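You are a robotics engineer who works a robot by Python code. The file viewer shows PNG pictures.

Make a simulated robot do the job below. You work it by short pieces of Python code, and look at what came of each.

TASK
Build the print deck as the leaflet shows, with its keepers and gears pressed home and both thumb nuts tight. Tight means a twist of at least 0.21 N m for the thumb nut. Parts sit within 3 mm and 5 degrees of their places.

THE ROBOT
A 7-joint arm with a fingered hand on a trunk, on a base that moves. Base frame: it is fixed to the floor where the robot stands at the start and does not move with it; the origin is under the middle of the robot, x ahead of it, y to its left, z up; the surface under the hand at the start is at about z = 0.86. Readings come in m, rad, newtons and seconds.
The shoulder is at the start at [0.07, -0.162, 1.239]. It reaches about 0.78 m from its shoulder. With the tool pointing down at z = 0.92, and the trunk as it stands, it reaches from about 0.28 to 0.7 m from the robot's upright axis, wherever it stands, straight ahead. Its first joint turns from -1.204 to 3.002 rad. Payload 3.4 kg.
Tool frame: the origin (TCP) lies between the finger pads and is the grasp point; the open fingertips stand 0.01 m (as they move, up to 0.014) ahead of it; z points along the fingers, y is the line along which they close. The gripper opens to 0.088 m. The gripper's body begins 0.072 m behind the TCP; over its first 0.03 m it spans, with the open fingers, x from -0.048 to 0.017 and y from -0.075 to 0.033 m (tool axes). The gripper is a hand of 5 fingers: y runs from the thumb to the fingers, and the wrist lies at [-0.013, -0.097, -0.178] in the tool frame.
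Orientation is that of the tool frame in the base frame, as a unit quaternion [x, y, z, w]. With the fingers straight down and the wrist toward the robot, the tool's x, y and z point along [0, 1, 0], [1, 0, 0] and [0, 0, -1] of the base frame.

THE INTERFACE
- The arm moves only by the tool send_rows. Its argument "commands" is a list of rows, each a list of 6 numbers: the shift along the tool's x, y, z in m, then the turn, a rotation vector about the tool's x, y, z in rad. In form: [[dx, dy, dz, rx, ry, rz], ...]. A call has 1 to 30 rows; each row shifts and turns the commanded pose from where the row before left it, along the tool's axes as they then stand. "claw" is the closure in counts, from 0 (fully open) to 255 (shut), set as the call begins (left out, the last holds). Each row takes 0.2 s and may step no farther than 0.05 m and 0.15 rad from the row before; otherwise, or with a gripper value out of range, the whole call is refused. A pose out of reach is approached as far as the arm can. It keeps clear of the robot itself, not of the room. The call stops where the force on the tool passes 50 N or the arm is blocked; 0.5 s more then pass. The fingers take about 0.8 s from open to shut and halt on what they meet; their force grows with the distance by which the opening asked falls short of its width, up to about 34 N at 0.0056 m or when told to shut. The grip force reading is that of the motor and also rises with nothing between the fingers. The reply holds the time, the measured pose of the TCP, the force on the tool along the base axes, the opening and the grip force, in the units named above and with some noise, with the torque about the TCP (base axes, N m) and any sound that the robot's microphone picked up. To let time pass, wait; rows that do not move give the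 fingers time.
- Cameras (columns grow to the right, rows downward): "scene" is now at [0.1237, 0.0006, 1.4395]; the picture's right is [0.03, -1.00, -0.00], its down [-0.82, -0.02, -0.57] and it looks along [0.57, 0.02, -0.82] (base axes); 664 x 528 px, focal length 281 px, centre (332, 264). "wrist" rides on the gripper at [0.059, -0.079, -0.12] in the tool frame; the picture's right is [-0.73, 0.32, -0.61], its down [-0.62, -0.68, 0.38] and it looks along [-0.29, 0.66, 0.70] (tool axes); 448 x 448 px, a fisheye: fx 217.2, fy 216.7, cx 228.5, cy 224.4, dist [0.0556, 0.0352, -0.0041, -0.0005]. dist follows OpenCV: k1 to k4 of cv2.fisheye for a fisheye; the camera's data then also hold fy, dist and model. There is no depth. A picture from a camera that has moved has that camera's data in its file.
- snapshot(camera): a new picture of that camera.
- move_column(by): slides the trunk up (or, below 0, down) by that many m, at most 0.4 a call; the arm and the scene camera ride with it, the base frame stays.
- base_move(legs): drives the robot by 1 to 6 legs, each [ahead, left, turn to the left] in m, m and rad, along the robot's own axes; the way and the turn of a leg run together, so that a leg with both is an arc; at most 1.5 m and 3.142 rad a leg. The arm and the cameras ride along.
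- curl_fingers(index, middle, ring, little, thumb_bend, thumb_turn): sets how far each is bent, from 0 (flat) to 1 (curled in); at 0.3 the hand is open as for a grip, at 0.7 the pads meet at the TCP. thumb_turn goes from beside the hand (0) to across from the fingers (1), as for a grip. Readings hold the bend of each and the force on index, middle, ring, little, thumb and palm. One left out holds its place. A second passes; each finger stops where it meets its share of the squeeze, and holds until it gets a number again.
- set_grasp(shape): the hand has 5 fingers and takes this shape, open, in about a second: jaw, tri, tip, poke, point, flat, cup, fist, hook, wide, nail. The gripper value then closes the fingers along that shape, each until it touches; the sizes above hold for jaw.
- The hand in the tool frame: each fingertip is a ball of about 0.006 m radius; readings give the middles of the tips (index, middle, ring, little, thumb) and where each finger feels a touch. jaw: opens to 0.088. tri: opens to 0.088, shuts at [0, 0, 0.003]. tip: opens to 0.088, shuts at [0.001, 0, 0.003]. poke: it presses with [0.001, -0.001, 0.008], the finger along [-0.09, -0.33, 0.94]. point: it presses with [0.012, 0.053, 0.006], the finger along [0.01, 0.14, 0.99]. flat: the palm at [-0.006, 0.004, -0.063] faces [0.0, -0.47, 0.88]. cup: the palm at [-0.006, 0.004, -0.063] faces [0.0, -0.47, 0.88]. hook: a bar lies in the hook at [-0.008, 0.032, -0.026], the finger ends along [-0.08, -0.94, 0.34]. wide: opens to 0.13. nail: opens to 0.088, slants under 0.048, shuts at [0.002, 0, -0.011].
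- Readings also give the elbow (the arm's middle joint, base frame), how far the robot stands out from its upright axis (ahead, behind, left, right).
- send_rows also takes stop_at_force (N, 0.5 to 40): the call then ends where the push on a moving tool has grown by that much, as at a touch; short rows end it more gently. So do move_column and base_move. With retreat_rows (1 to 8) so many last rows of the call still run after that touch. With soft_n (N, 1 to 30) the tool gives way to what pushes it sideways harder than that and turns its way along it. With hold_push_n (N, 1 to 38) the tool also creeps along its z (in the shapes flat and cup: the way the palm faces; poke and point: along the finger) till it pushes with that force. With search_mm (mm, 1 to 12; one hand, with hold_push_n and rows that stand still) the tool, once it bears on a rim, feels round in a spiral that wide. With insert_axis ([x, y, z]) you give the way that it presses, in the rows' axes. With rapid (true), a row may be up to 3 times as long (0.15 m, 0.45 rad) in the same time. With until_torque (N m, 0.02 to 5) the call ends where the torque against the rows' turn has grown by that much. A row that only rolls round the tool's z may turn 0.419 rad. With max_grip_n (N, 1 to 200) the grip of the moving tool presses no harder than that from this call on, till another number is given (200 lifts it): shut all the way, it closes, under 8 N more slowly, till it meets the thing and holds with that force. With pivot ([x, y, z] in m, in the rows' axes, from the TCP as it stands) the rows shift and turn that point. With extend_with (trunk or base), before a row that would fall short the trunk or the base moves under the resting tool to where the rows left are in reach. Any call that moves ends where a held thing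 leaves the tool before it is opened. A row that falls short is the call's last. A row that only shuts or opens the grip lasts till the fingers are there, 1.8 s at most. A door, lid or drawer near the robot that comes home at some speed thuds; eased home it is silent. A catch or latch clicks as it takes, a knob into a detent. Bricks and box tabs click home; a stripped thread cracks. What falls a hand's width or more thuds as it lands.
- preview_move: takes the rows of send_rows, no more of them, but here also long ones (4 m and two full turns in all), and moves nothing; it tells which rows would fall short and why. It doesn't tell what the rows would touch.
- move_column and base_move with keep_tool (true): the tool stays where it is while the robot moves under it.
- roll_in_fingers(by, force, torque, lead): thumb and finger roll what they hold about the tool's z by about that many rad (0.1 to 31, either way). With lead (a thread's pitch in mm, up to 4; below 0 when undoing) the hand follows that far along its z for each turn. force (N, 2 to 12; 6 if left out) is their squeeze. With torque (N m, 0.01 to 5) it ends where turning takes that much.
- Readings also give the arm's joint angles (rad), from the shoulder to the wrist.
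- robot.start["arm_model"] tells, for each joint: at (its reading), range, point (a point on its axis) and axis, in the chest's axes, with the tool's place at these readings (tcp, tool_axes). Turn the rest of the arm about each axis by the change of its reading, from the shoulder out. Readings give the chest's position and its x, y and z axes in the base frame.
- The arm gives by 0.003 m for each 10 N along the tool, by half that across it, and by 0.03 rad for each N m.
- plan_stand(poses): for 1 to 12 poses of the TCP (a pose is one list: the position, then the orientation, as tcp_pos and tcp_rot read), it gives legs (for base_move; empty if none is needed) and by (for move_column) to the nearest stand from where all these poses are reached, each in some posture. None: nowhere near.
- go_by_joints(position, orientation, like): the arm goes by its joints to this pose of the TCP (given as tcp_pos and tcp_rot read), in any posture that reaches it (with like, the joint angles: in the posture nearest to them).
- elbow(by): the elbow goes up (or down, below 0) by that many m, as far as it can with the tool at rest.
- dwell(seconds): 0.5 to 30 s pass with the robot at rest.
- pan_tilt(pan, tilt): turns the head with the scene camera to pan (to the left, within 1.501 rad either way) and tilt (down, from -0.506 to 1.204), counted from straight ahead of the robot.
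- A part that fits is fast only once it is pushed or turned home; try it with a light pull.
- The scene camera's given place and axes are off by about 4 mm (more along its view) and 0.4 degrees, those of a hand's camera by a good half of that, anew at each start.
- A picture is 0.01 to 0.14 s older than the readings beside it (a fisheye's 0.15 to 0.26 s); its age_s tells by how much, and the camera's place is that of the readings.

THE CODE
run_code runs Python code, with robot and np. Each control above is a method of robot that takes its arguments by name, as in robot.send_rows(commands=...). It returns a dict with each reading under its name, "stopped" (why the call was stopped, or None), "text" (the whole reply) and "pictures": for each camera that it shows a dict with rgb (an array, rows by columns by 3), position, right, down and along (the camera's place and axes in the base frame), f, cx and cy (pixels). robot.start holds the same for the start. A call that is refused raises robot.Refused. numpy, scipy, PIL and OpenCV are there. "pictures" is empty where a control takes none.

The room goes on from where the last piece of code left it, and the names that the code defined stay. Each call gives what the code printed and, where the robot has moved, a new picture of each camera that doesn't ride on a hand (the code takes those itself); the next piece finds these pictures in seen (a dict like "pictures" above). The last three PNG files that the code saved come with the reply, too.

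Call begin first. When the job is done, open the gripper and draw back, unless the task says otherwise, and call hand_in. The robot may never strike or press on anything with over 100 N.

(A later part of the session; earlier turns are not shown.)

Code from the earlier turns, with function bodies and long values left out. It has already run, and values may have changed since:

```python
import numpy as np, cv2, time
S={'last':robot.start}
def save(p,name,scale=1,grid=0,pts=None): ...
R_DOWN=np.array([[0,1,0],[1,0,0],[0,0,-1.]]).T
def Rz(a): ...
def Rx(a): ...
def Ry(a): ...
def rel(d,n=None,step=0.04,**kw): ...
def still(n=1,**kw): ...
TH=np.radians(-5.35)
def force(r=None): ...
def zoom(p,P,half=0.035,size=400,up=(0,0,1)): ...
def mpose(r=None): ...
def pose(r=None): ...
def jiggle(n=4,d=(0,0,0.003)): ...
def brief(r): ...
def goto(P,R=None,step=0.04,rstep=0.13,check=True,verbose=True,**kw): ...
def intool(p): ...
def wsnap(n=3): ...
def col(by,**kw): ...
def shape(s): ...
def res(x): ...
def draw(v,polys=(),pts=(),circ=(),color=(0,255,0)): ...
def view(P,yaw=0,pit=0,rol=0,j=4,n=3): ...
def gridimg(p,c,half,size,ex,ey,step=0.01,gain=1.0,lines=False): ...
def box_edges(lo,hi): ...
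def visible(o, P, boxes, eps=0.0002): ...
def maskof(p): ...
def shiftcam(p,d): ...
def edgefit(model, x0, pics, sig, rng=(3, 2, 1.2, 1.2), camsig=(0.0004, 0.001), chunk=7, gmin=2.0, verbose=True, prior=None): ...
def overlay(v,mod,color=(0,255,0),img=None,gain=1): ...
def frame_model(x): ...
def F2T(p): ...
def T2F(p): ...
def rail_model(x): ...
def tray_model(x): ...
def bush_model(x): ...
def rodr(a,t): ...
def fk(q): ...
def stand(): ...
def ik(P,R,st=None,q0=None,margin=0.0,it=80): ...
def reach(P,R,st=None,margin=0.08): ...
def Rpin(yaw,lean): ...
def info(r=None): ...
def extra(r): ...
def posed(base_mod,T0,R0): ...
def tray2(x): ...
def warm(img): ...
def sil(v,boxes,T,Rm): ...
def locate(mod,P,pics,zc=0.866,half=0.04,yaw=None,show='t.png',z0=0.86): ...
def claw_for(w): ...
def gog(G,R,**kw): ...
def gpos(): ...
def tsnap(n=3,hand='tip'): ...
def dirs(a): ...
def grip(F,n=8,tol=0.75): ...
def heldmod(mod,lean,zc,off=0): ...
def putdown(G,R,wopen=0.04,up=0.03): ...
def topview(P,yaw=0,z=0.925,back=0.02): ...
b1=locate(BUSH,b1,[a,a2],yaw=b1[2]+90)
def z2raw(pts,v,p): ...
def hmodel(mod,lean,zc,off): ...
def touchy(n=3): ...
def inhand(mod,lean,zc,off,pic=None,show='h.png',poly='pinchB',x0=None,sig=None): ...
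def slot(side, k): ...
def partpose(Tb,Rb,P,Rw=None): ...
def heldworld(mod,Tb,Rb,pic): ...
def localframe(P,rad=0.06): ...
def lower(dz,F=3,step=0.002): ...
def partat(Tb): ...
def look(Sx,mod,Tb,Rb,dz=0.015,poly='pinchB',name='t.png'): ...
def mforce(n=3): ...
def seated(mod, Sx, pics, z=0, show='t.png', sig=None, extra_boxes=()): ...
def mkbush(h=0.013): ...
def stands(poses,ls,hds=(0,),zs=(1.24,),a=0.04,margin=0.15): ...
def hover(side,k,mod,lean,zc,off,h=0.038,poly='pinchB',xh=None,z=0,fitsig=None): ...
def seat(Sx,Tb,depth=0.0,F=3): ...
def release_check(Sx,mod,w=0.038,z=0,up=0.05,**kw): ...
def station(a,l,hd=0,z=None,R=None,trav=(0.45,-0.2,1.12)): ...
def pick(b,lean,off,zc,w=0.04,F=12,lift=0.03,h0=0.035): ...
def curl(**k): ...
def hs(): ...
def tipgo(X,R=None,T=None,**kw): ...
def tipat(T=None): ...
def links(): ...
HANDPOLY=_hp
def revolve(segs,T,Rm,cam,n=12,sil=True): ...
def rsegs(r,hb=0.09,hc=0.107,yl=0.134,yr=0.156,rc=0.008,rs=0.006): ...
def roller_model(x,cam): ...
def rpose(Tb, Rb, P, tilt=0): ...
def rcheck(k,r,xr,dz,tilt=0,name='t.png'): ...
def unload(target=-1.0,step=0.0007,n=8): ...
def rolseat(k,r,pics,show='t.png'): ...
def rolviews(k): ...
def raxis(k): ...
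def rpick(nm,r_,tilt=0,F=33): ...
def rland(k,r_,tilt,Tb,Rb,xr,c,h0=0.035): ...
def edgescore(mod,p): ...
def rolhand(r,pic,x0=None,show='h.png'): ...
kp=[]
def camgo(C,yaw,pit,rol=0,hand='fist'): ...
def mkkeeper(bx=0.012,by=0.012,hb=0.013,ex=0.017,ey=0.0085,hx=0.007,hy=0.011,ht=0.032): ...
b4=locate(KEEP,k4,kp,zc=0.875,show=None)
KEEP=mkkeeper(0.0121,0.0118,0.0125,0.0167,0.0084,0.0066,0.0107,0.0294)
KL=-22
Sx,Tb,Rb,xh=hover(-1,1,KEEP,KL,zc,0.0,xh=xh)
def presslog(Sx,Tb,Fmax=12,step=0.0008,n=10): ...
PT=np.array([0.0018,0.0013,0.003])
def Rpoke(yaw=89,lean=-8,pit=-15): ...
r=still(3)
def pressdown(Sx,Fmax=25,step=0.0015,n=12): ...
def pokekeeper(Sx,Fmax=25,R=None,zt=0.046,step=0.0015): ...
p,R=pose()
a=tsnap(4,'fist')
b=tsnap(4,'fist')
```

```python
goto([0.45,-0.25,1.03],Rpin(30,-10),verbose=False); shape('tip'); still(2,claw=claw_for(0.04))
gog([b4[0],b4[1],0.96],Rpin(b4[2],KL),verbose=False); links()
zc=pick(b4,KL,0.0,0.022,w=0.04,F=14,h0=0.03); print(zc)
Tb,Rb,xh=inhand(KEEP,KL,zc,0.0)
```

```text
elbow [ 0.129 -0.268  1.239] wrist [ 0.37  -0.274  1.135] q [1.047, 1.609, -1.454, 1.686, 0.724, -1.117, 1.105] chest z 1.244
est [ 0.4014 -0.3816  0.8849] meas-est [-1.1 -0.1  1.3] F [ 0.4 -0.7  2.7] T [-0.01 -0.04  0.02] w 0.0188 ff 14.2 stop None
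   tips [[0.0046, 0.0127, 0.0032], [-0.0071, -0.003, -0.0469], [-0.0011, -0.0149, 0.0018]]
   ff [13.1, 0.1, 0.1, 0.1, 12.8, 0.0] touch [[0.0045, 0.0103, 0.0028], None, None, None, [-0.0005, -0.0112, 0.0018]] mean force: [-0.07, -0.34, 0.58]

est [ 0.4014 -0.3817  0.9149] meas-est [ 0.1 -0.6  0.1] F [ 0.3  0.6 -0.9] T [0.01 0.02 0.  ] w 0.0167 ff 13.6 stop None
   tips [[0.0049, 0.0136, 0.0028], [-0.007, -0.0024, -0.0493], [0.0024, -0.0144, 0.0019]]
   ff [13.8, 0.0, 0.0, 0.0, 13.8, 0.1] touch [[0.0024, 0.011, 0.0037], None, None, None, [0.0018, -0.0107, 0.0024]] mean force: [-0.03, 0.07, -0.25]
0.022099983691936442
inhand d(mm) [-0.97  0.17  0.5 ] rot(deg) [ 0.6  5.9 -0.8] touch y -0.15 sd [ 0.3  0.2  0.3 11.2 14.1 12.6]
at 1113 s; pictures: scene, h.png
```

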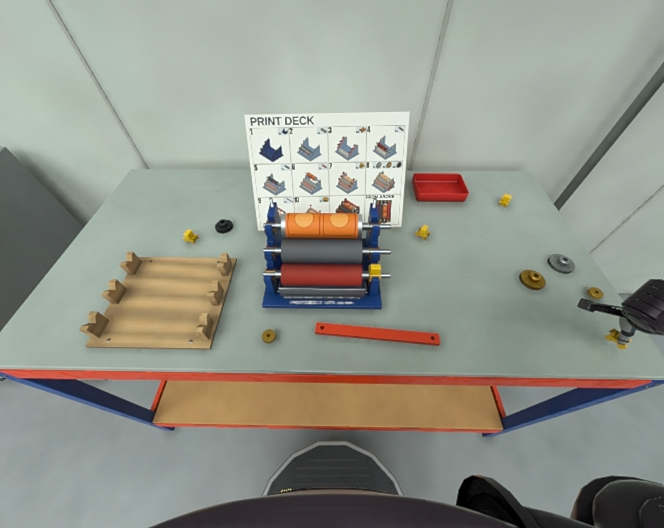

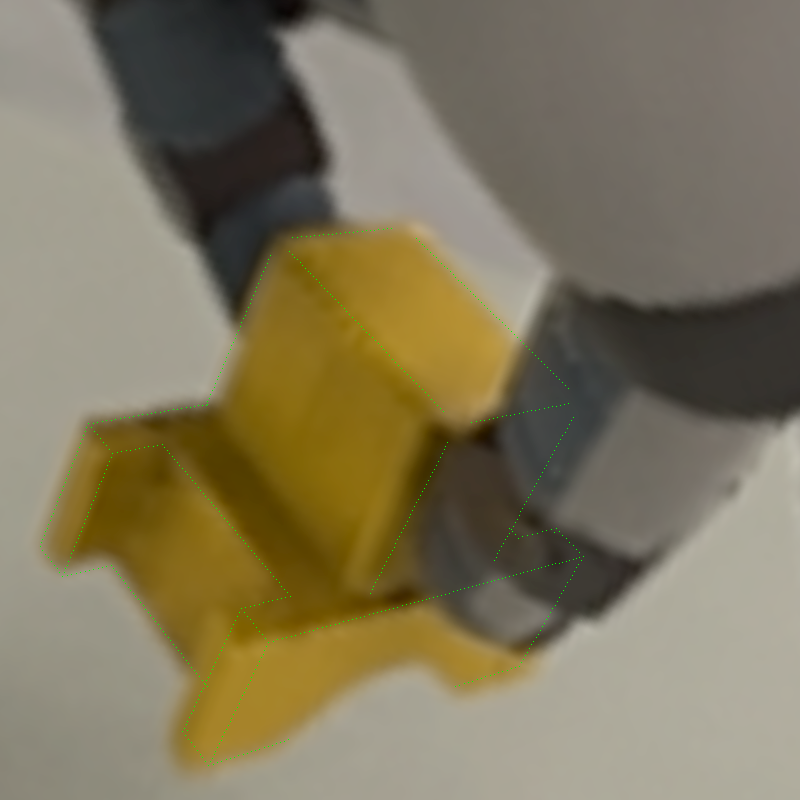

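```python
def inhand2(mod,lean,zc,off,pic=None,show='h.png',poly='pinchB',x0=None):
    y=touchy(); pic=pic or tsnap(4); c=intool(pic); c['hand']=HANDPOLY[poly]
    hm=hmodel(mod,lean,zc,off); pr=np.array([0,y,0,0,0,0.]); best=None
    for dz in (-6,0,6):
      for dx in (-0.002,0,0.002):
        x0_=(pr if x0 is None else x0)+np.array([dx,0,0,0,0,np.radians(dz)])
        x,_,sd=edgefit(hm,x0_,[c],[0.002,0.0003,0.0006,0.05,0.15,0.1],rng=(3,2,1.2,1.2),camsig=None,chunk=5,prior=pr,verbose=False)
        sc=edgescore(hm(x),c)
        if best is None or sc>best[0]: best=(sc,x)
        #print(round(sc,2),(x[:3]*1000).round(1),np.degrees(x[3:]).round(1))
    x=best[1]; print('inhand2 d(mm)',(x[:3]*1000).round(2),'rot(deg)',np.degrees(x[3:]).round(1),'touch y',round(y*1000,2),'score',round(best[0],2))
    if show: save(overlay(zoom(c,[0,0,0.008],0.03,800,up=(0,0,-1)),hm(x),gain=1.3),show)
    return hm(x)[2],hm(x)[3],x
p,R=pose(); goto([p[0]+0.02,p[1]+0.03,1.03],verbose=False); goto([0.48,-0.1,1.04],Rpin(89,KL),verbose=False); links()
Tb,Rb,xh=inhand2(KEEP,KL,zc,0.0); print(extra(still(1)))
```

```text
elbow [ 0.171 -0.262  1.226] wrist [ 0.424 -0.195  1.211] q [1.101, 1.464, -1.171, 1.827, 2.068, -1.0, -1.503] chest z 1.242
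inhand2 d(mm) [-1.36 -0.66  0.88] rot(deg) [-1.7  2.8 -0.7] touch y -0.85 score 1113.08
mean force: [-0.02, -0.39, -0.39]
at 1120 s; pictures: scene, h.png
```

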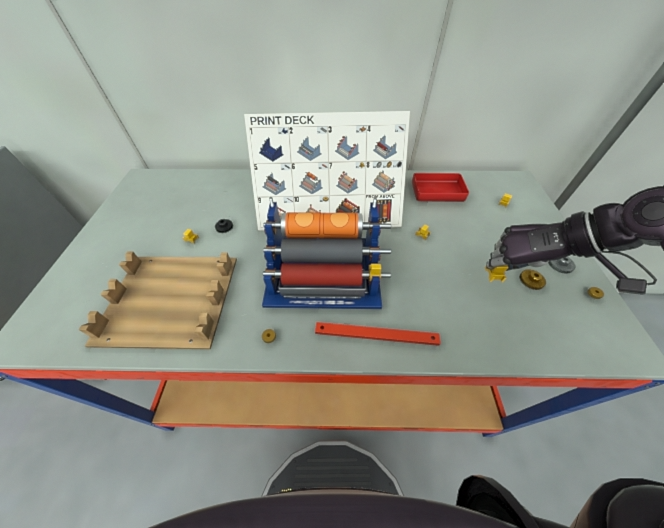

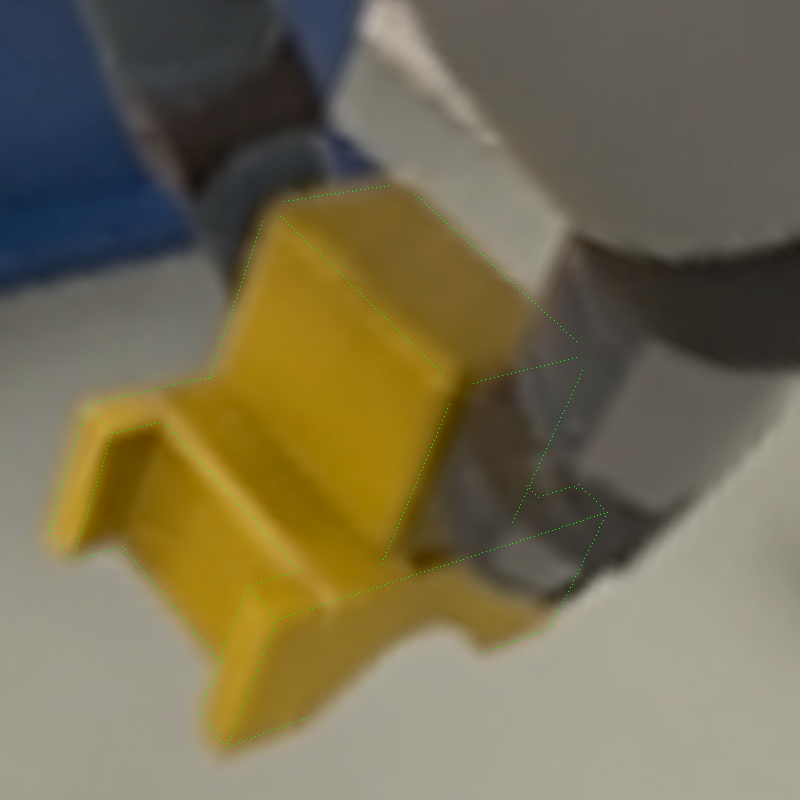

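```python
goto([0.55,0.03,1.05],Rpin(89,KL),verbose=False)
Sx,Tb,Rb,xh=hover(-1,2,KEEP,KL,zc,0.0,xh=xh,fitsig=[0.002,0.0003,0.0006,0.02,0.15,0.04]); links(); print(extra(still(2)))
```

```text
inhand d(mm) [-1.25 -0.53  1.18] rot(deg) [-0.1  1.3  0.1] touch y -0.77 sd [ 0.3  0.2  0.3 12.5 18.2 10.2]
frame shift [0.5  0.23 0.22] [0.32 0.3  0.5 ]
correction [0.59 0.28 0.49]
elbow [ 0.329 -0.164  1.177] wrist [0.524 0.013 1.174] q [1.232, 0.831, -1.333, 1.691, 1.552, -0.852, -0.93] chest z 1.247
mean force: [-0.02, -0.17, -0.25]
at 1128 s; pictures: scene, t.png
```

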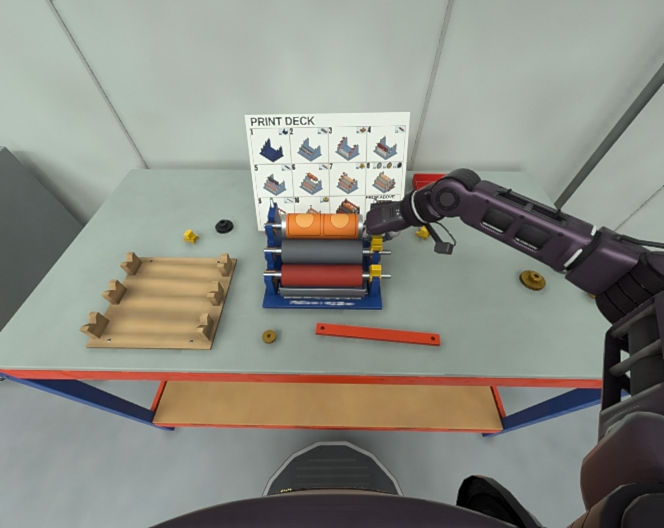

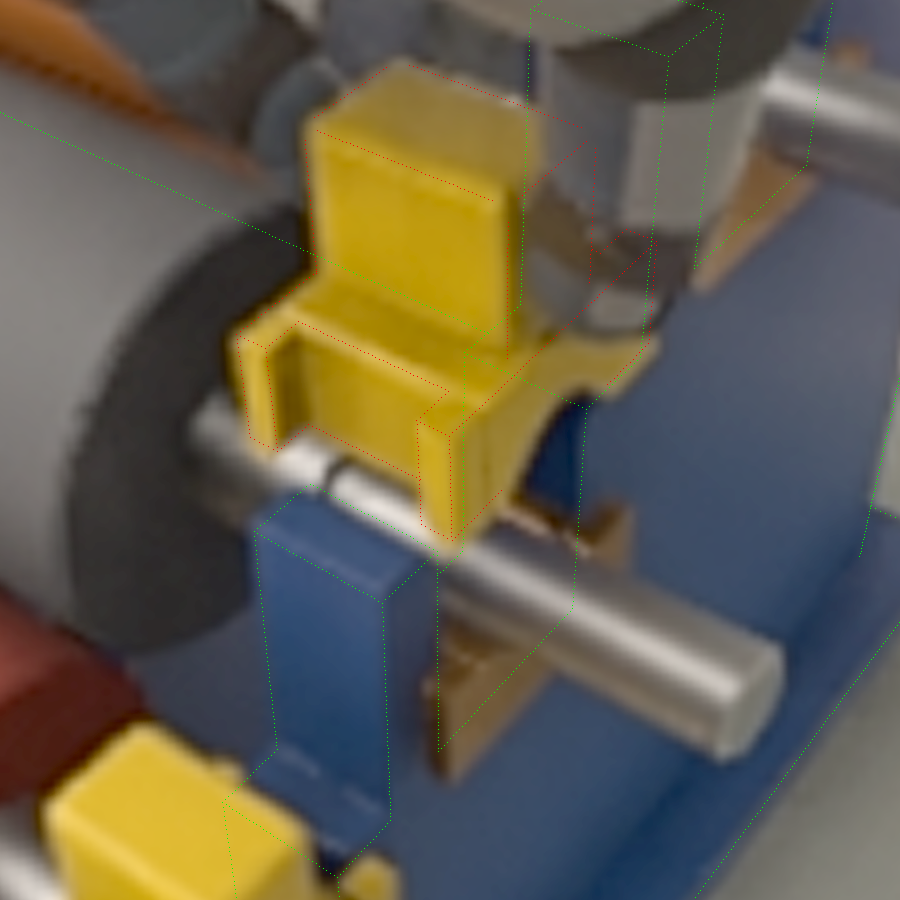

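```python
e=seat(Sx,Tb,depth=0.015,F=3); print(S['last'].get('heard'),mforce().round(1))
a=look(Sx,KEEP,Tb,Rb,dz=0.025)
```

```text
est [0.5863 0.1083 0.9836] meas-est [-0.4  1.4  0. ] F [ 1.2 -0.6  2. ] T [ 0.02  0.03 -0.02] w 0.0163 ff 13.9 stop stopped in row 12: the force on the tool changed by as much as was asked; the commanded pose now lies on the row's line, as far along as the tool got
   tips [[-0.0001, 0.013, 0.0034], [-0.007, -0.0024, -0.0493], [-0.001, -0.0153, 0.0024]]
   ff [13.9, 0.1, 0.1, 0.1, 13.7, 0.0] touch [[0.0, 0.0098, 0.002], None, None, None, [-0.0001, -0.0123, 0.0022]] heard: snap | stopped in row 12: the force on the tool chang
part - seat [ 0.1  0.2 17.1]
snap [0.8 0.1 1.8]
at 1132 s; pictures: scene, t.png
```

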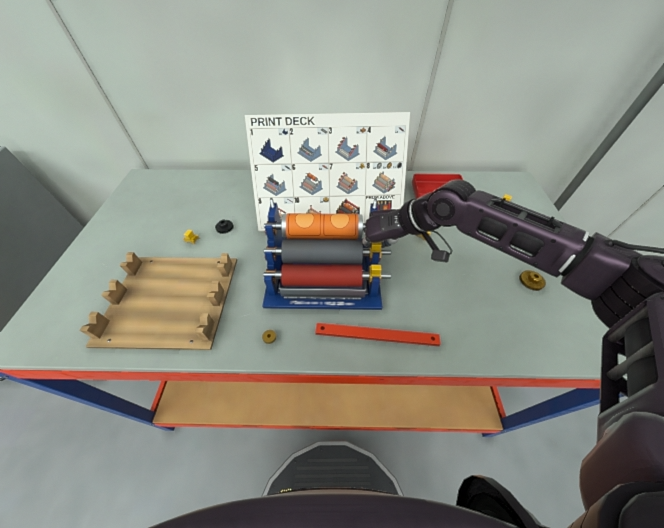

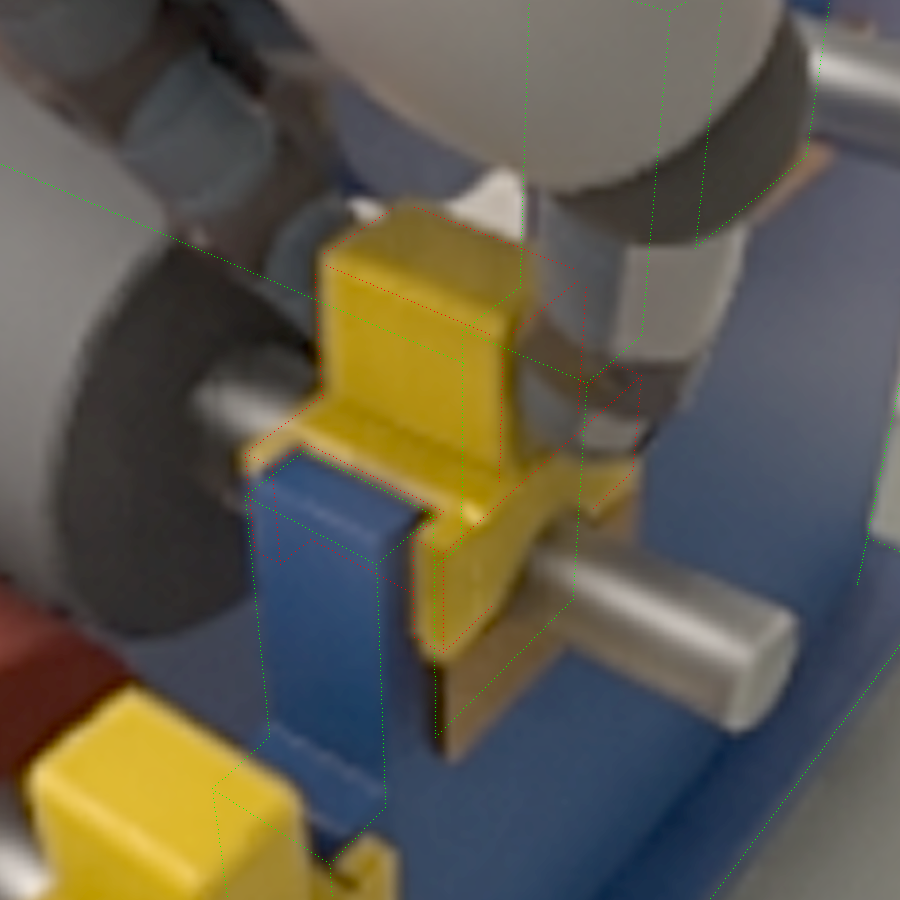

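```python
def presslog(Sx,Tb,Fmax=10,step=0.001,n=10):
    for i in range(n):
        r=rel([0,0,-step],meas=False); h=r.get('heard'); f=mforce(); r=S['last']
        t=r.get('touch'); pm,Rm=mpose(r)
        print('meas z',round((pm+Rm@Tb-Sx)[2]*1000,1),'F',f.round(1),h,r.get('heard'))
        if f[2]>Fmax: break
    rel([0,0,step*(i+1)],n=3,meas=False); print('unloaded',mforce().round(1))
def krelease(Sx,side,check=True):
    r=still(3,claw=claw_for(0.029)); print(info(r),extra(r))
    r=rel([0,0,0.05],n=6); print(r.get('heard'),force(r).round(1))
    if not check: return
    jiggle(2); a=tsnap(4)
    p,R=pose(); goto(p+[0.0,-0.06,0.02 if side>0 else 0],Rpin(90,-15),verbose=False); jiggle(2); b=tsnap(4)
    return seated(KEEP,Sx,[a,b],z=0.0155)
presslog(Sx,Tb); x=krelease(Sx,-1)
```

```text
meas z 16.9 F [0.9 0.2 3.4] None None
meas z 16.7 F [ 0.8 -0.3  5.4] None None
meas z 16.7 F [ 1.7 -0.5  5.5] None None
meas z 16.4 F [ 1.7 -0.3  7.1] None None
meas z 18.1 F [ 3.1 -0.3  9.1] None None
meas z 17.9 F [ 3.8 -0.3 11. ] None None
unloaded [ 1.6 -0.9  2.3]
est [0.5862 0.108  0.9837] meas-est [-0.2 -1.1  0.4] F [-1.2 -1.5 -0.1] T [ 0.04  0.   -0.01] w 0.0277 ff 0.1 stop None
   tips [[-0.0002, 0.0203, 0.0039], [-0.0062, -0.0043, -0.0393], [0.0016, -0.0206, 0.0033]]
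   ff [2.9, 0.0, 0.0, 0.0, 0.0, 0.0] touch [[0.0008, 0.0299, -0.0027], None, None, None, None] mean force: [-0.04, -1.17, 1.13]
None [-0.1 -0.2  0.2]
 frame shift [ 0.7 -0.2  0. ]
 frame shift [-0.2 -0.8 -0.6]
seated d(mm) [-0.5 -0.9  2.2] rot [-0.2 -1.7 -0.6]
at 1147 s; pictures: scene, t.png
```

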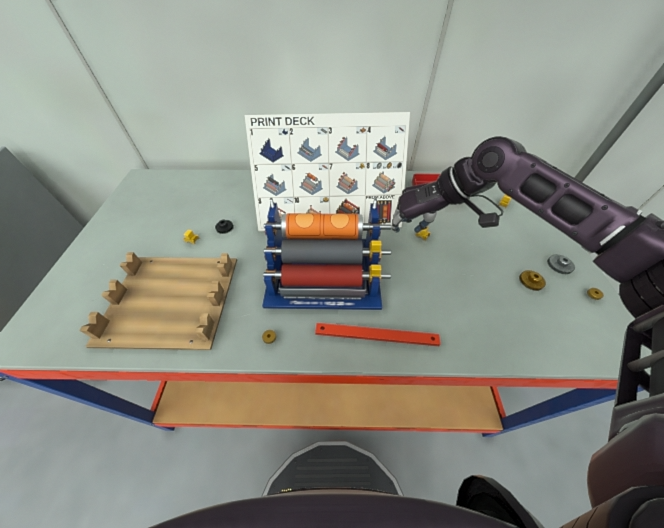

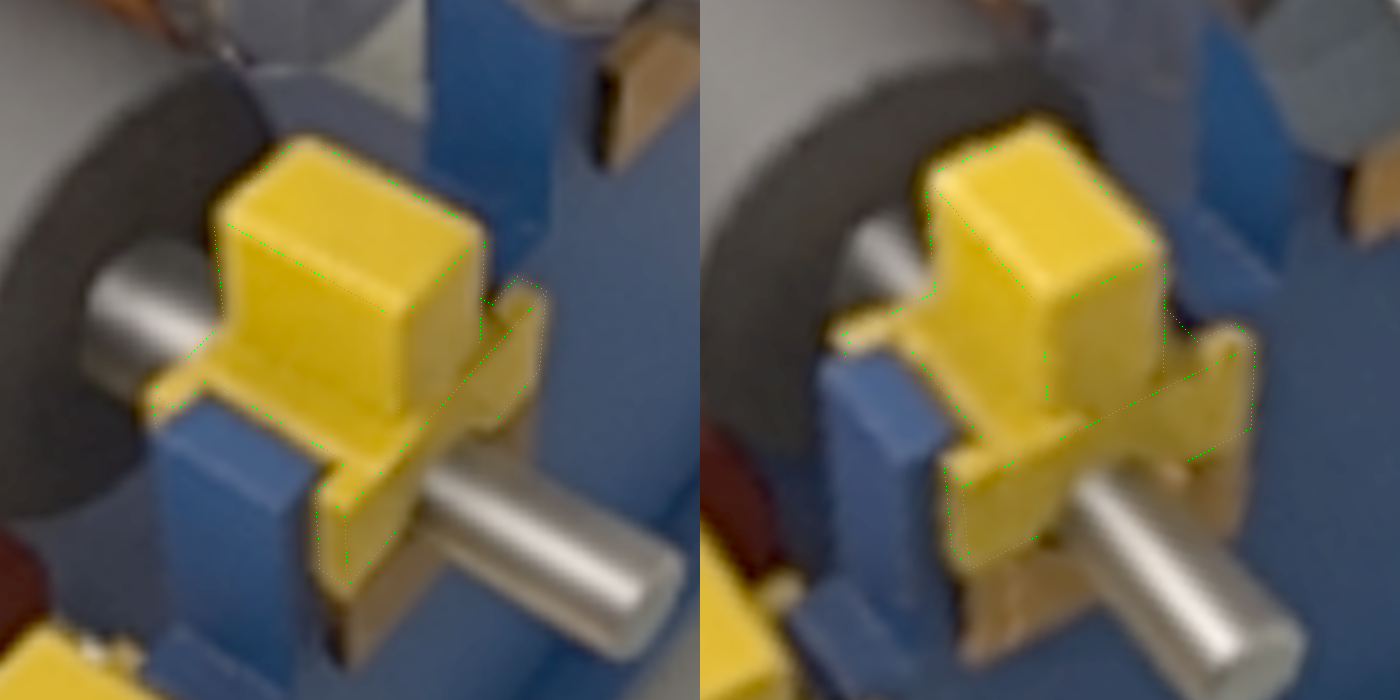

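```python
r=rel([0,-0.02,0.02]); r=shape('poke'); still(4)
pokekeeper(Sx,25,zt=0.048)
def kcheck(Sx,side=-1):
    p,R=pose(); goto(p+[0.0,-0.0,0.0],Rpin(90,-15),verbose=False); jiggle(2); a=tsnap(4,'fist')
    goto(p+[0.0,-0.06,0.02 if side>0 else 0.0],Rpin(90,-15),verbose=False); jiggle(2); b=tsnap(4,'fist')
    return seated(KEEP,Sx,[a,b],z=0.0155)
x=kcheck(Sx)
```

```text
touch [-0.   0.  53.4] None None
  meas tip z 52.9 F [0.5 0.3 3.2] [3.5, 0.0, 0.0, 0.0, 0.1, 0.1] [0.0022, -0.001, 0.0024] None None
  meas tip z 53.9 F [ 0.7 -0.5  4.8] [4.3, 0.0, 0.0, 0.1, 0.0, 0.0] [0.0026, -0.0017, 0.0021] None None
  meas tip z 53.5 F [ 0.6 -1.5  7.1] [6.9, 0.0, 0.0, 0.1, 0.1, 0.1] [0.0014, 0.0003, 0.0032] None None
  meas tip z 54.2 F [-1.2 -4.5 10.5] [10.2, 0.1, 0.1, 0.0, 0.0, 0.1] [0.0017, 0.0008, 0.0026] None None
  meas tip z 55.4 F [-0.9 -5.2 11.7] [11.8, 0.1, 0.0, 0.0, 0.1, 0.1] [0.0014, 0.0031, 0.002] None None
  meas tip z 55.3 F [-1.2 -5.  13.3] [13.5, 0.1, 0.0, 0.0, 0.1, 0.0] [0.0014, 0.0031, 0.002] None None
  meas tip z 55.3 F [-0.7 -5.6 17. ] [16.8, 0.0, 0.0, 0.0, 0.0, 0.1] [0.0014, 0.0031, 0.002] None None
  meas tip z 53.1 F [-0.4 -4.6 18.6] [18.4, 0.0, 0.0, 0.1, 0.1, 0.0] [0.0019, 0.0013, 0.0037] None None
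  meas tip z 54.2 F [ 0.  -5.6 21.6] [21.7, 0.0, 0.0, 0.1, 0.1, 0.1] [0.0019, 0.0038, 0.0031] None None
  meas tip z 54.1 F [ 0.3 -6.  23.4] [23.4, 0.0, 0.0, 0.0, 0.0, 0.0] [0.0019, 0.0038, 0.0031] None None
  meas tip z 54.1 F [ 0.1 -6.6 25.5] [25.1, 0.0, 0.0, 0.0, 0.0, 0.1] [0.0019, 0.0038, 0.0031] None None
None
 frame shift [-0.3 -0.6 -0.4]
 frame shift [-0.2 -0.1 -0.3]
seated d(mm) [-0.6 -0.4  0.2] rot [-0.5  0.3 -0.2]
at 1175 s; pictures: scene, t.png
```

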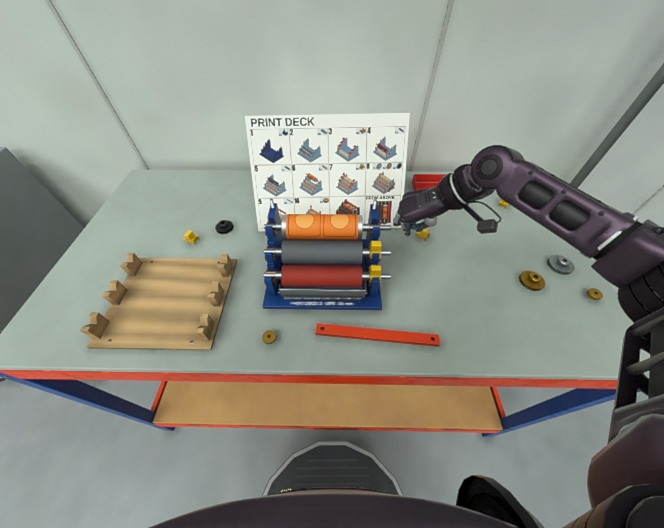

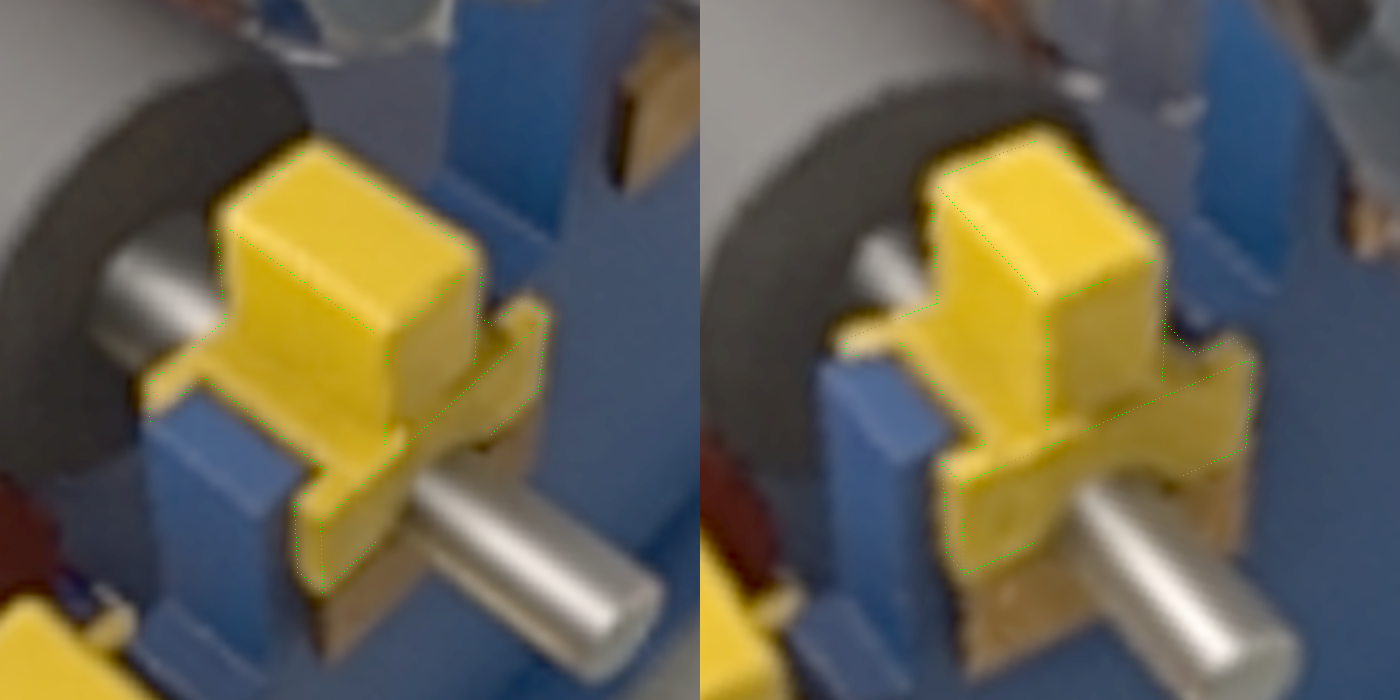

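```python
k1=np.array([0.732,-0.055,0.875])
goto([0.62,-0.08,1.03],Rpin(45,0),verbose=False); shape('fist')
p1=[]
a=camgo([0.63,-0.07,1.03],20,-15); p1.append(a)
a=camgo([0.66,-0.15,1.03],60,-15); p1.append(a)
b1=locate(KEEP,k1,p1,zc=0.875,show='t.png')
for yaw in (b1[2],b1[2]+180,b1[2]-180):
    if -100<yaw<150:
        print(round(yaw),end=' '); stands([(np.array([b1[0],b1[1],0.885]),Rpin(yaw,KL)),(np.array([b1[0],b1[1],0.98]),Rpin(yaw,KL))],[-0.1,0,0.1,0.15,0.205,0.3],zs=(1.24,1.15))
```

```text
elbow [ 0.377 -0.084  1.151] wrist [ 0.623 -0.15   1.083] q [1.176, 0.51, -1.108, 0.379, 1.908, -0.628, -0.934] chest z 1.247
Traceback (most recent call last):
  File "code133", line 6, in <module>
    a=camgo([0.66,-0.15,1.03],60,-15); p1.append(a)
  File "code112", line 6, in camgo
    goto(P,R,verbose=False); jiggle(3); a=wsnap(4); a['hand']=HANDPOLY[hand]; links(); return a
    ~~~~^^^^^^^^^^^^^^^^^^^
RuntimeError: NOT IN REACH: would fall short: row 1, 2, 3, 4, 5, 6 (row 1: the arm is stretched; short by 0.002 m and 0.087 rad; no clear posture reaches the last pose from here; it does with the base 0.2 m ahead and 0.0 to the left; with extend_with the robot looks for a place from which the rows are in reach)
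at 1182 s; pictures: scene
```

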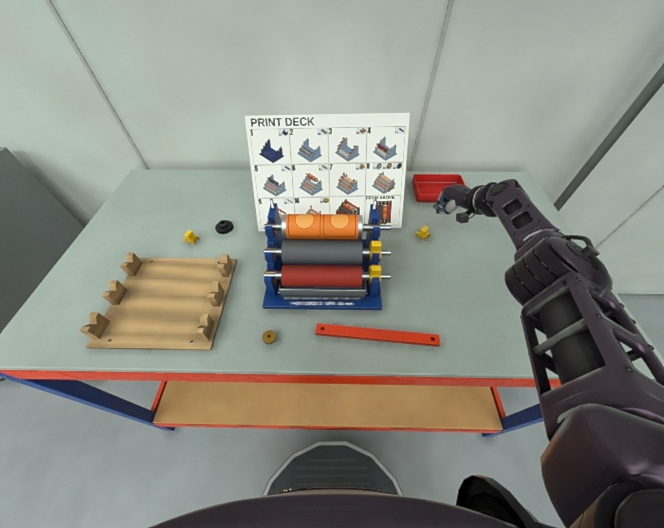

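```python
a=camgo([0.61,-0.14,1.02],40,-10); p1.append(a)
b1=locate(KEEP,k1,p1,zc=0.875,show='t.png')
for yaw in (b1[2],b1[2]+180,b1[2]-180):
    if -100<yaw<150:
        print(round(yaw),end=' '); stands([(np.array([b1[0],b1[1],0.885]),Rpin(yaw,KL)),(np.array([b1[0],b1[1],0.98]),Rpin(yaw,KL))],[-0.1,0,0.1,0.15,0.205,0.3],zs=(1.24,1.15))
```

```text
Traceback (most recent call last):
  File "code134", line 2, in <module>
    a=camgo([0.61,-0.14,1.02],40,-10); p1.append(a)
  File "code112", line 6, in camgo
    goto(P,R,verbose=False); jiggle(3); a=wsnap(4); a['hand']=HANDPOLY[hand]; links(); return a
    ~~~~^^^^^^^^^^^^^^^^^^^
RuntimeError: NOT IN REACH: would fall short: row 1, 2, 3 (row 1: the arm is stretched; short by 0.012 m and 0.087 rad; no clear posture reaches the last pose from here; it does with the base 0.1 m ahead and 0.0 to the left; with extend_with the robot looks for a place from which the rows are in reach)
at 1182 s; pictures: scene
```

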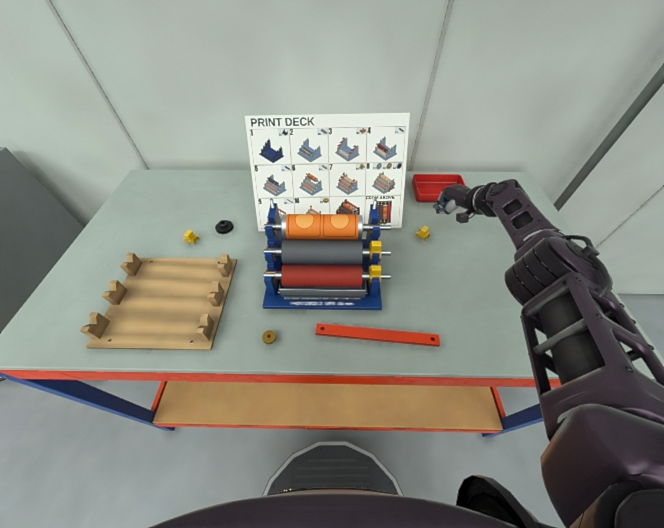

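```python
rel([-0.12,-0.04,0.05]); 
b1=locate(KEEP,k1,p1,zc=0.875,show='t.png')
k2=np.array([0.87,-0.335,0.875])
b2=locate(KEEP,k2,p1+kp[:2],zc=0.875,show='t2.png')
for b in (b1,b2):
  for yaw in (b[2],b[2]+180,b[2]-180):
    if -100<yaw<150:
        print(round(yaw)); stands([(np.array([b[0],b[1],0.885]),Rpin(yaw,KL)),(np.array([b[0],b[1],0.95]),Rpin(yaw,KL))],[-0.4,-0.3,-0.2,-0.1,0,0.1],hds=(54,),zs=(1.22,1.11),a=0.055)
print('slot3'); stands([(slot(-1,3)+[0,0,0.04],Rpin(89,KL)),(slot(-1,3)+[0,0,0.1],Rpin(89,KL))],[-0.4,-0.3,-0.2,-0.1,0,0.1],hds=(54,),zs=(1.22,1.11),a=0.055)
```

```text
locate [ 0.7332 -0.0534 51.9329] -> [ 0.7329 -0.0534 51.6975] axis -38.3 sd [0.0001 0.0001 0.4906]
locate [  0.8712  -0.3353 142.1232] -> [  0.8719  -0.3353 144.9114] axis 54.9 sd [0.0007 0.0006 1.1634]
-38
z 1.22 hd 54 -0.40:89 -0.30:59 -0.20:47 -0.10:45 0.00:7 0.10:0
z 1.11 hd 54 -0.40:101 -0.30:91 -0.20:94 -0.10:98 0.00:0 0.10:0
142
z 1.22 hd 54 -0.40:49 -0.30:20 -0.20:8 -0.10:10 0.00:28 0.10:47
z 1.11 hd 54 -0.40:33 -0.30:14 -0.20:13 -0.10:33 0.00:39 0.10:61
55
z 1.22 hd 54 -0.40:0 -0.30:0 -0.20:12 -0.10:38 0.00:74 0.10:117
z 1.11 hd 54 -0.40:0 -0.30:0 -0.20:0 -0.10:20 0.00:55 0.10:103
slot3
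z 1.22 hd 54 -0.40:0 -0.30:0 -0.20:0 -0.10:0 0.00:0 0.10:0
z 1.11 hd 54 -0.40:9 -0.30:0 -0.20:0 -0.10:0 0.00:0 0.10:0
at 1183 s; pictures: scene, t.png, t2.png
```

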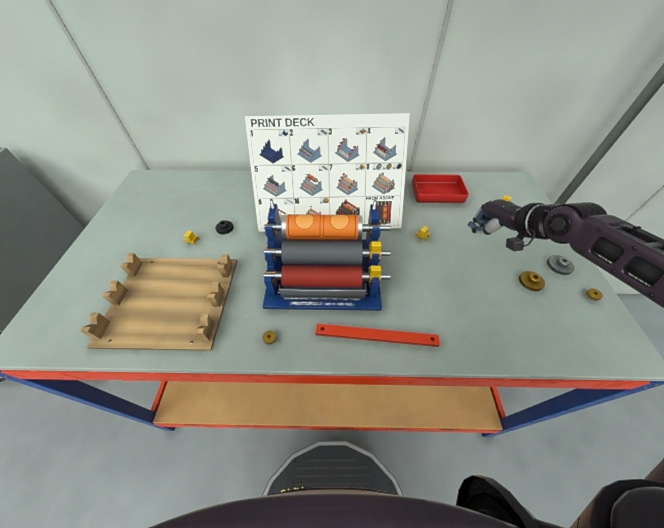

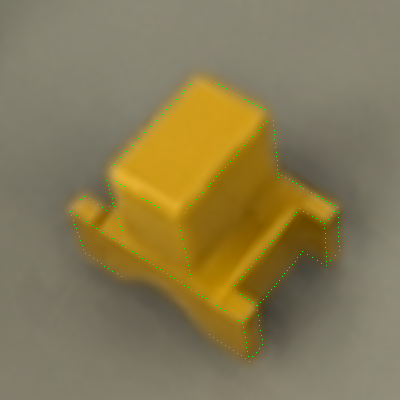

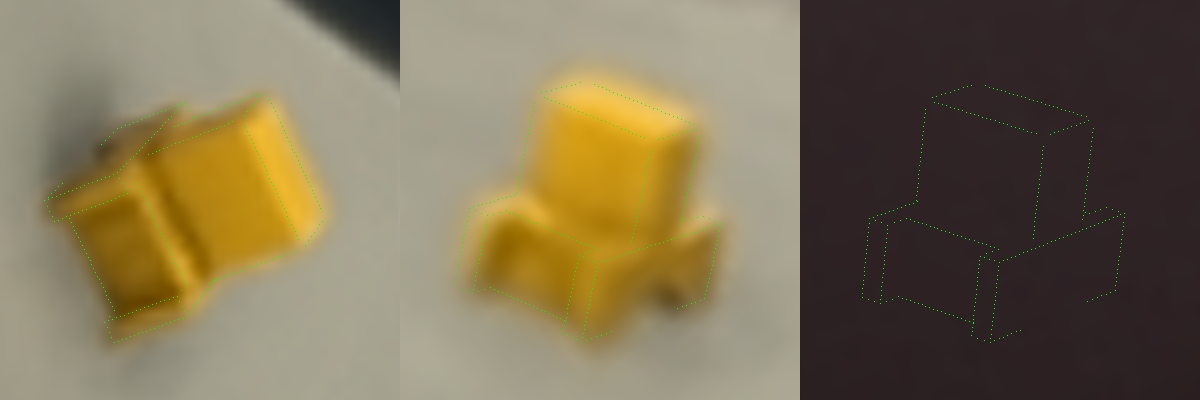

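```python
print(TH, stand())
stands([(np.array([b1[0],b1[1],0.885]),Rpin(52,0)),(np.array([b1[0],b1[1],0.95]),Rpin(52,0))],[-0.4,-0.3,-0.2,-0.1,0,0.1,0.205],hds=(0,54,),zs=(1.22,1.15),a=0.04)
```

```text
-0.09337511498169662 [0.0384 0.2018 0.709  1.2488]
z 1.22 hd 0 -0.40:154 -0.30:92 -0.20:57 -0.10:27 0.00:17 0.10:20 0.20:39
z 1.22 hd 54 -0.40:7 -0.30:0 -0.20:0 -0.10:0 0.00:0 0.10:0 0.20:7
z 1.15 hd 0 -0.40:143 -0.30:80 -0.20:37 -0.10:15 0.00:6 0.10:9 0.20:28
z 1.15 hd 54 -0.40:0 -0.30:0 -0.20:0 -0.10:0 0.00:0 0.10:0 0.20:0
at 1183 s; pictures: none, as the robot has not moved
```

```python
station(0.045,-0.28,54,z=1.17,R=Rpin(0,0))
print(pose())
a=camgo([0.77,-0.40,1.02],45,-10); p2=[a]
a=camgo([0.76,-0.34,1.02],20,-10); p2.append(a)
b2=locate(KEEP,k2,p2,zc=0.875,show='t2.png')
```

```text
drive None a,l,hd 0.0384 -0.2842 48.53 est [ 0.4705 -0.0409  1.121 ] meas-est [0. 0. 0.] F [-0.3 -0.6  0. ] T [ 0.02  0.01 -0.02] w 0.0805 ff 0.0 stop None
col est [ 0.4687 -0.0397  1.1235] meas-est [0. 0. 0.] F [ 0.1 -0.8  0.3] T [ 0.02 -0.02 -0.01] w 0.0805 ff 0.0 stop None [0.016, -0.2865, 1.2692]
stand [ 0.0426 -0.2838 53.8795  1.2692] q [1.538, 1.166, -1.4, 2.3, 1.066, -1.415, 1.155]
(array([ 0.4687, -0.0397,  1.1235]), array([[-0.804 ,  0.5946,  0.0019],
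       [ 0.5946,  0.804 , -0.0005],
       [-0.0019,  0.0007, -1.    ]]))
Traceback (most recent call last):
  File "code137", line 4, in <module>
    a=camgo([0.77,-0.40,1.02],45,-10); p2=[a]
  File "code112", line 6, in camgo
    goto(P,R,verbose=False); jiggle(3); a=wsnap(4); a['hand']=HANDPOLY[hand]; links(); return a
    ~~~~^^^^^^^^^^^^^^^^^^^
RuntimeError: NOT IN REACH: would fall short: row 14, 15 (row 14: the arm is stretched; short by 0.034 m and 0.017 rad; no clear posture reaches the last pose from here; it does with the base 0.0 m ahead and -0.1 to the left and the trunk moved by -0.15; with extend_with the robot looks for a place from which the rows are in reach)
at 1195 s; pictures: scene
```

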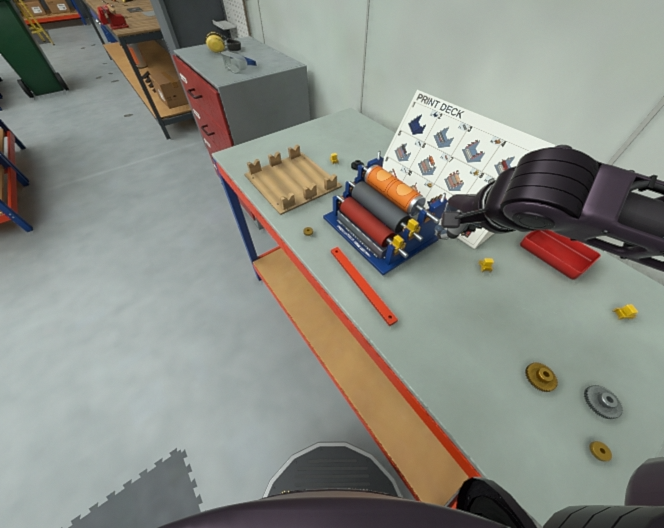

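```python
print(S['last']['text'][-400:])
goto([0.70,-0.28,1.05],Rpin(45,0),verbose=False); links()
col(1.14-stand()[3],keep_tool=True); links()
a=camgo([0.76,-0.40,1.02],45,-10); p2=[a]
a=camgo([0.75,-0.34,1.02],20,-10); p2.append(a)
b2=locate(KEEP,k2,p2,zc=0.875,show='t2.png')
```

```text
1.066, -1.415, 1.155]
elbow: [0.4818, -0.4109, 1.2675]
out of reach, approached as far as the arm can: row 1
trunk travel left (down, up): [-0.755, 0.185]
robot x, y, heading: [0.0117, -0.2866, 0.847]
stands out: [0.486, 0.261, 0.261, 0.501]
chest position: [0.016, -0.2865, 1.2692]
chest axes: [[0.6639, 0.7478, -0.0005], [-0.7478, 0.6639, 0.002], [0.0018, -0.001, 1.0]]
head pan, tilt: [0.0, 0.899]
elbow [ 0.448 -0.528  1.275] wrist [ 0.64  -0.356  1.229] q [1.3, 1.754, -1.484, 1.655, 1.55, -0.747, 0.084] chest z 1.265
col est [ 0.7016 -0.2804  1.0491] meas-est [0. 0. 0.] F [-0.1 -0.2  0.1] T [0.04 0.02 0.04] w 0.0805 ff 0.0 stop None [0.0159, -0.2883, 1.1363]
elbow [ 0.451 -0.522  1.153] wrist [ 0.639 -0.355  1.228] q [1.393, 1.726, -1.107, 1.613, 1.573, -1.213, 0.054] chest z 1.136
Traceback (most recent call last):
  File "code138", line 5, in <module>
    a=camgo([0.76,-0.40,1.02],45,-10); p2=[a]
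  File "code112", line 6, in camgo
    goto(P,R,verbose=False); jiggle(3); a=wsnap(4); a['hand']=HANDPOLY[hand]; links(); return a
    ~~~~^^^^^^^^^^^^^^^^^^^
RuntimeError: NOT IN REACH: would fall short: row 6 (row 6: the arm is stretched; short by 0.034 m and 0.017 rad; no clear posture reaches the last pose from here; it does with the base 0.0 m ahead and -0.1 to the left; it does with the tool turned by [-0.401, -0.332, -0.087] rad about the base axes; with extend_with the robot looks for a place from which the rows are in reach)
at 1200 s; pictures: scene
```

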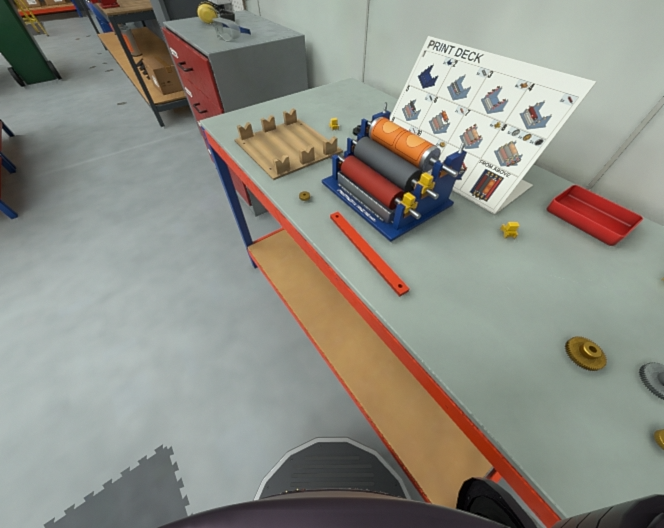

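```python
p2=[]
def look_at(P,R,hand='fist'):
    goto(P,R,verbose=False); jiggle(3); a=wsnap(4); a['hand']=HANDPOLY[hand]; return a
p2.append(look_at([0.85,-0.37,0.94],Rpin(55,KL))); links()
p2.append(look_at([0.84,-0.38,0.94],Rpin(10,-10))); links()
b2=locate(KEEP,k2,p2,zc=0.875,show='t2.png')
```

```text
elbow [ 0.491 -0.462  1.126] wrist [ 0.749 -0.416  1.11 ] q [1.216, 1.489, -1.278, 0.841, 1.791, -0.792, -0.897] chest z 1.136
elbow [ 0.492 -0.462  1.134] wrist [ 0.741 -0.378  1.121] q [1.208, 1.489, -1.253, 0.986, 1.215, -0.939, 0.321] chest z 1.144
locate [  0.8719  -0.3396 145.1056] -> [  0.8716  -0.3394 144.0933] axis 54.1 sd [0.0003 0.0003 0.4958]
at 1207 s; pictures: scene, t2.png
```

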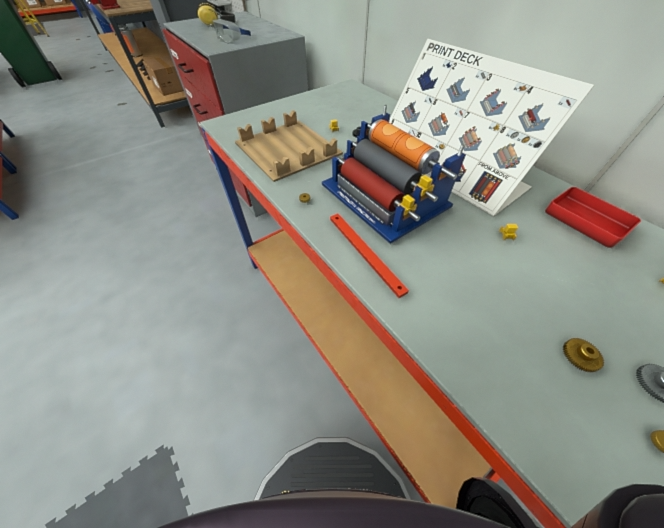

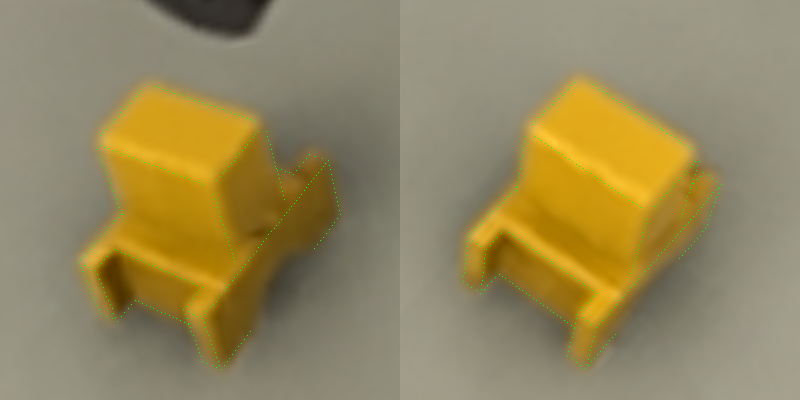

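```python
goto([0.84,-0.37,0.96],Rpin(b2[2],KL),verbose=False); shape('tip'); still(2,claw=claw_for(0.04))
zc=pick(b2,KL,0.0,0.022,w=0.04,F=14,h0=0.03); print(zc)
goto([0.70,-0.2,1.05],Rpin(89,KL),verbose=False); links()
Tb,Rb,xh=inhand2(KEEP,KL,zc,0.0)
```

```text
est [ 0.8715 -0.3378  0.8846] meas-est [ 0.6 -1.  -1.1] F [ 0.2 -1.1  2. ] T [ 0.04 -0.03 -0.04] w 0.0174 ff 14.4 stop None
   tips [[0.0048, 0.0135, 0.0038], [-0.0064, -0.0031, -0.0455], [-0.0018, -0.0149, 0.002]]
   ff [12.5, 0.0, 0.0, 0.0, 12.2, 0.1] touch [[0.0042, 0.01, 0.0041], None, None, None, [-0.0005, -0.0116, 0.0022]] mean force: [0.24, 0.19, 0.25]

est [ 0.8715 -0.3379  0.9145] meas-est [ 0.6 -0.9 -1. ] F [-0.6  0.1 -0.1] T [0.03 0.02 0.03] w 0.017 ff 14.1 stop None
   tips [[0.0045, 0.0132, 0.0035], [-0.007, -0.002, -0.0496], [0.0051, -0.0153, 0.002]]
   ff [13.3, 0.0, 0.1, 0.0, 13.3, 0.0] touch [[0.0044, 0.0097, 0.0043], None, None, None, [0.0052, -0.012, 0.0021]] mean force: [0.02, 0.01, -0.02]
0.02187042152547025
elbow [ 0.477 -0.489  1.154] wrist [ 0.641 -0.295  1.22 ] q [1.218, 1.593, -0.963, 1.628, 1.682, -1.093, -0.721] chest z 1.144
inhand2 d(mm) [-1.19  0.3   0.84] rot(deg) [-4.7  8.2  0.3] touch y -0.03 score 1240.0
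at 1223 s; pictures: scene, h.png
```

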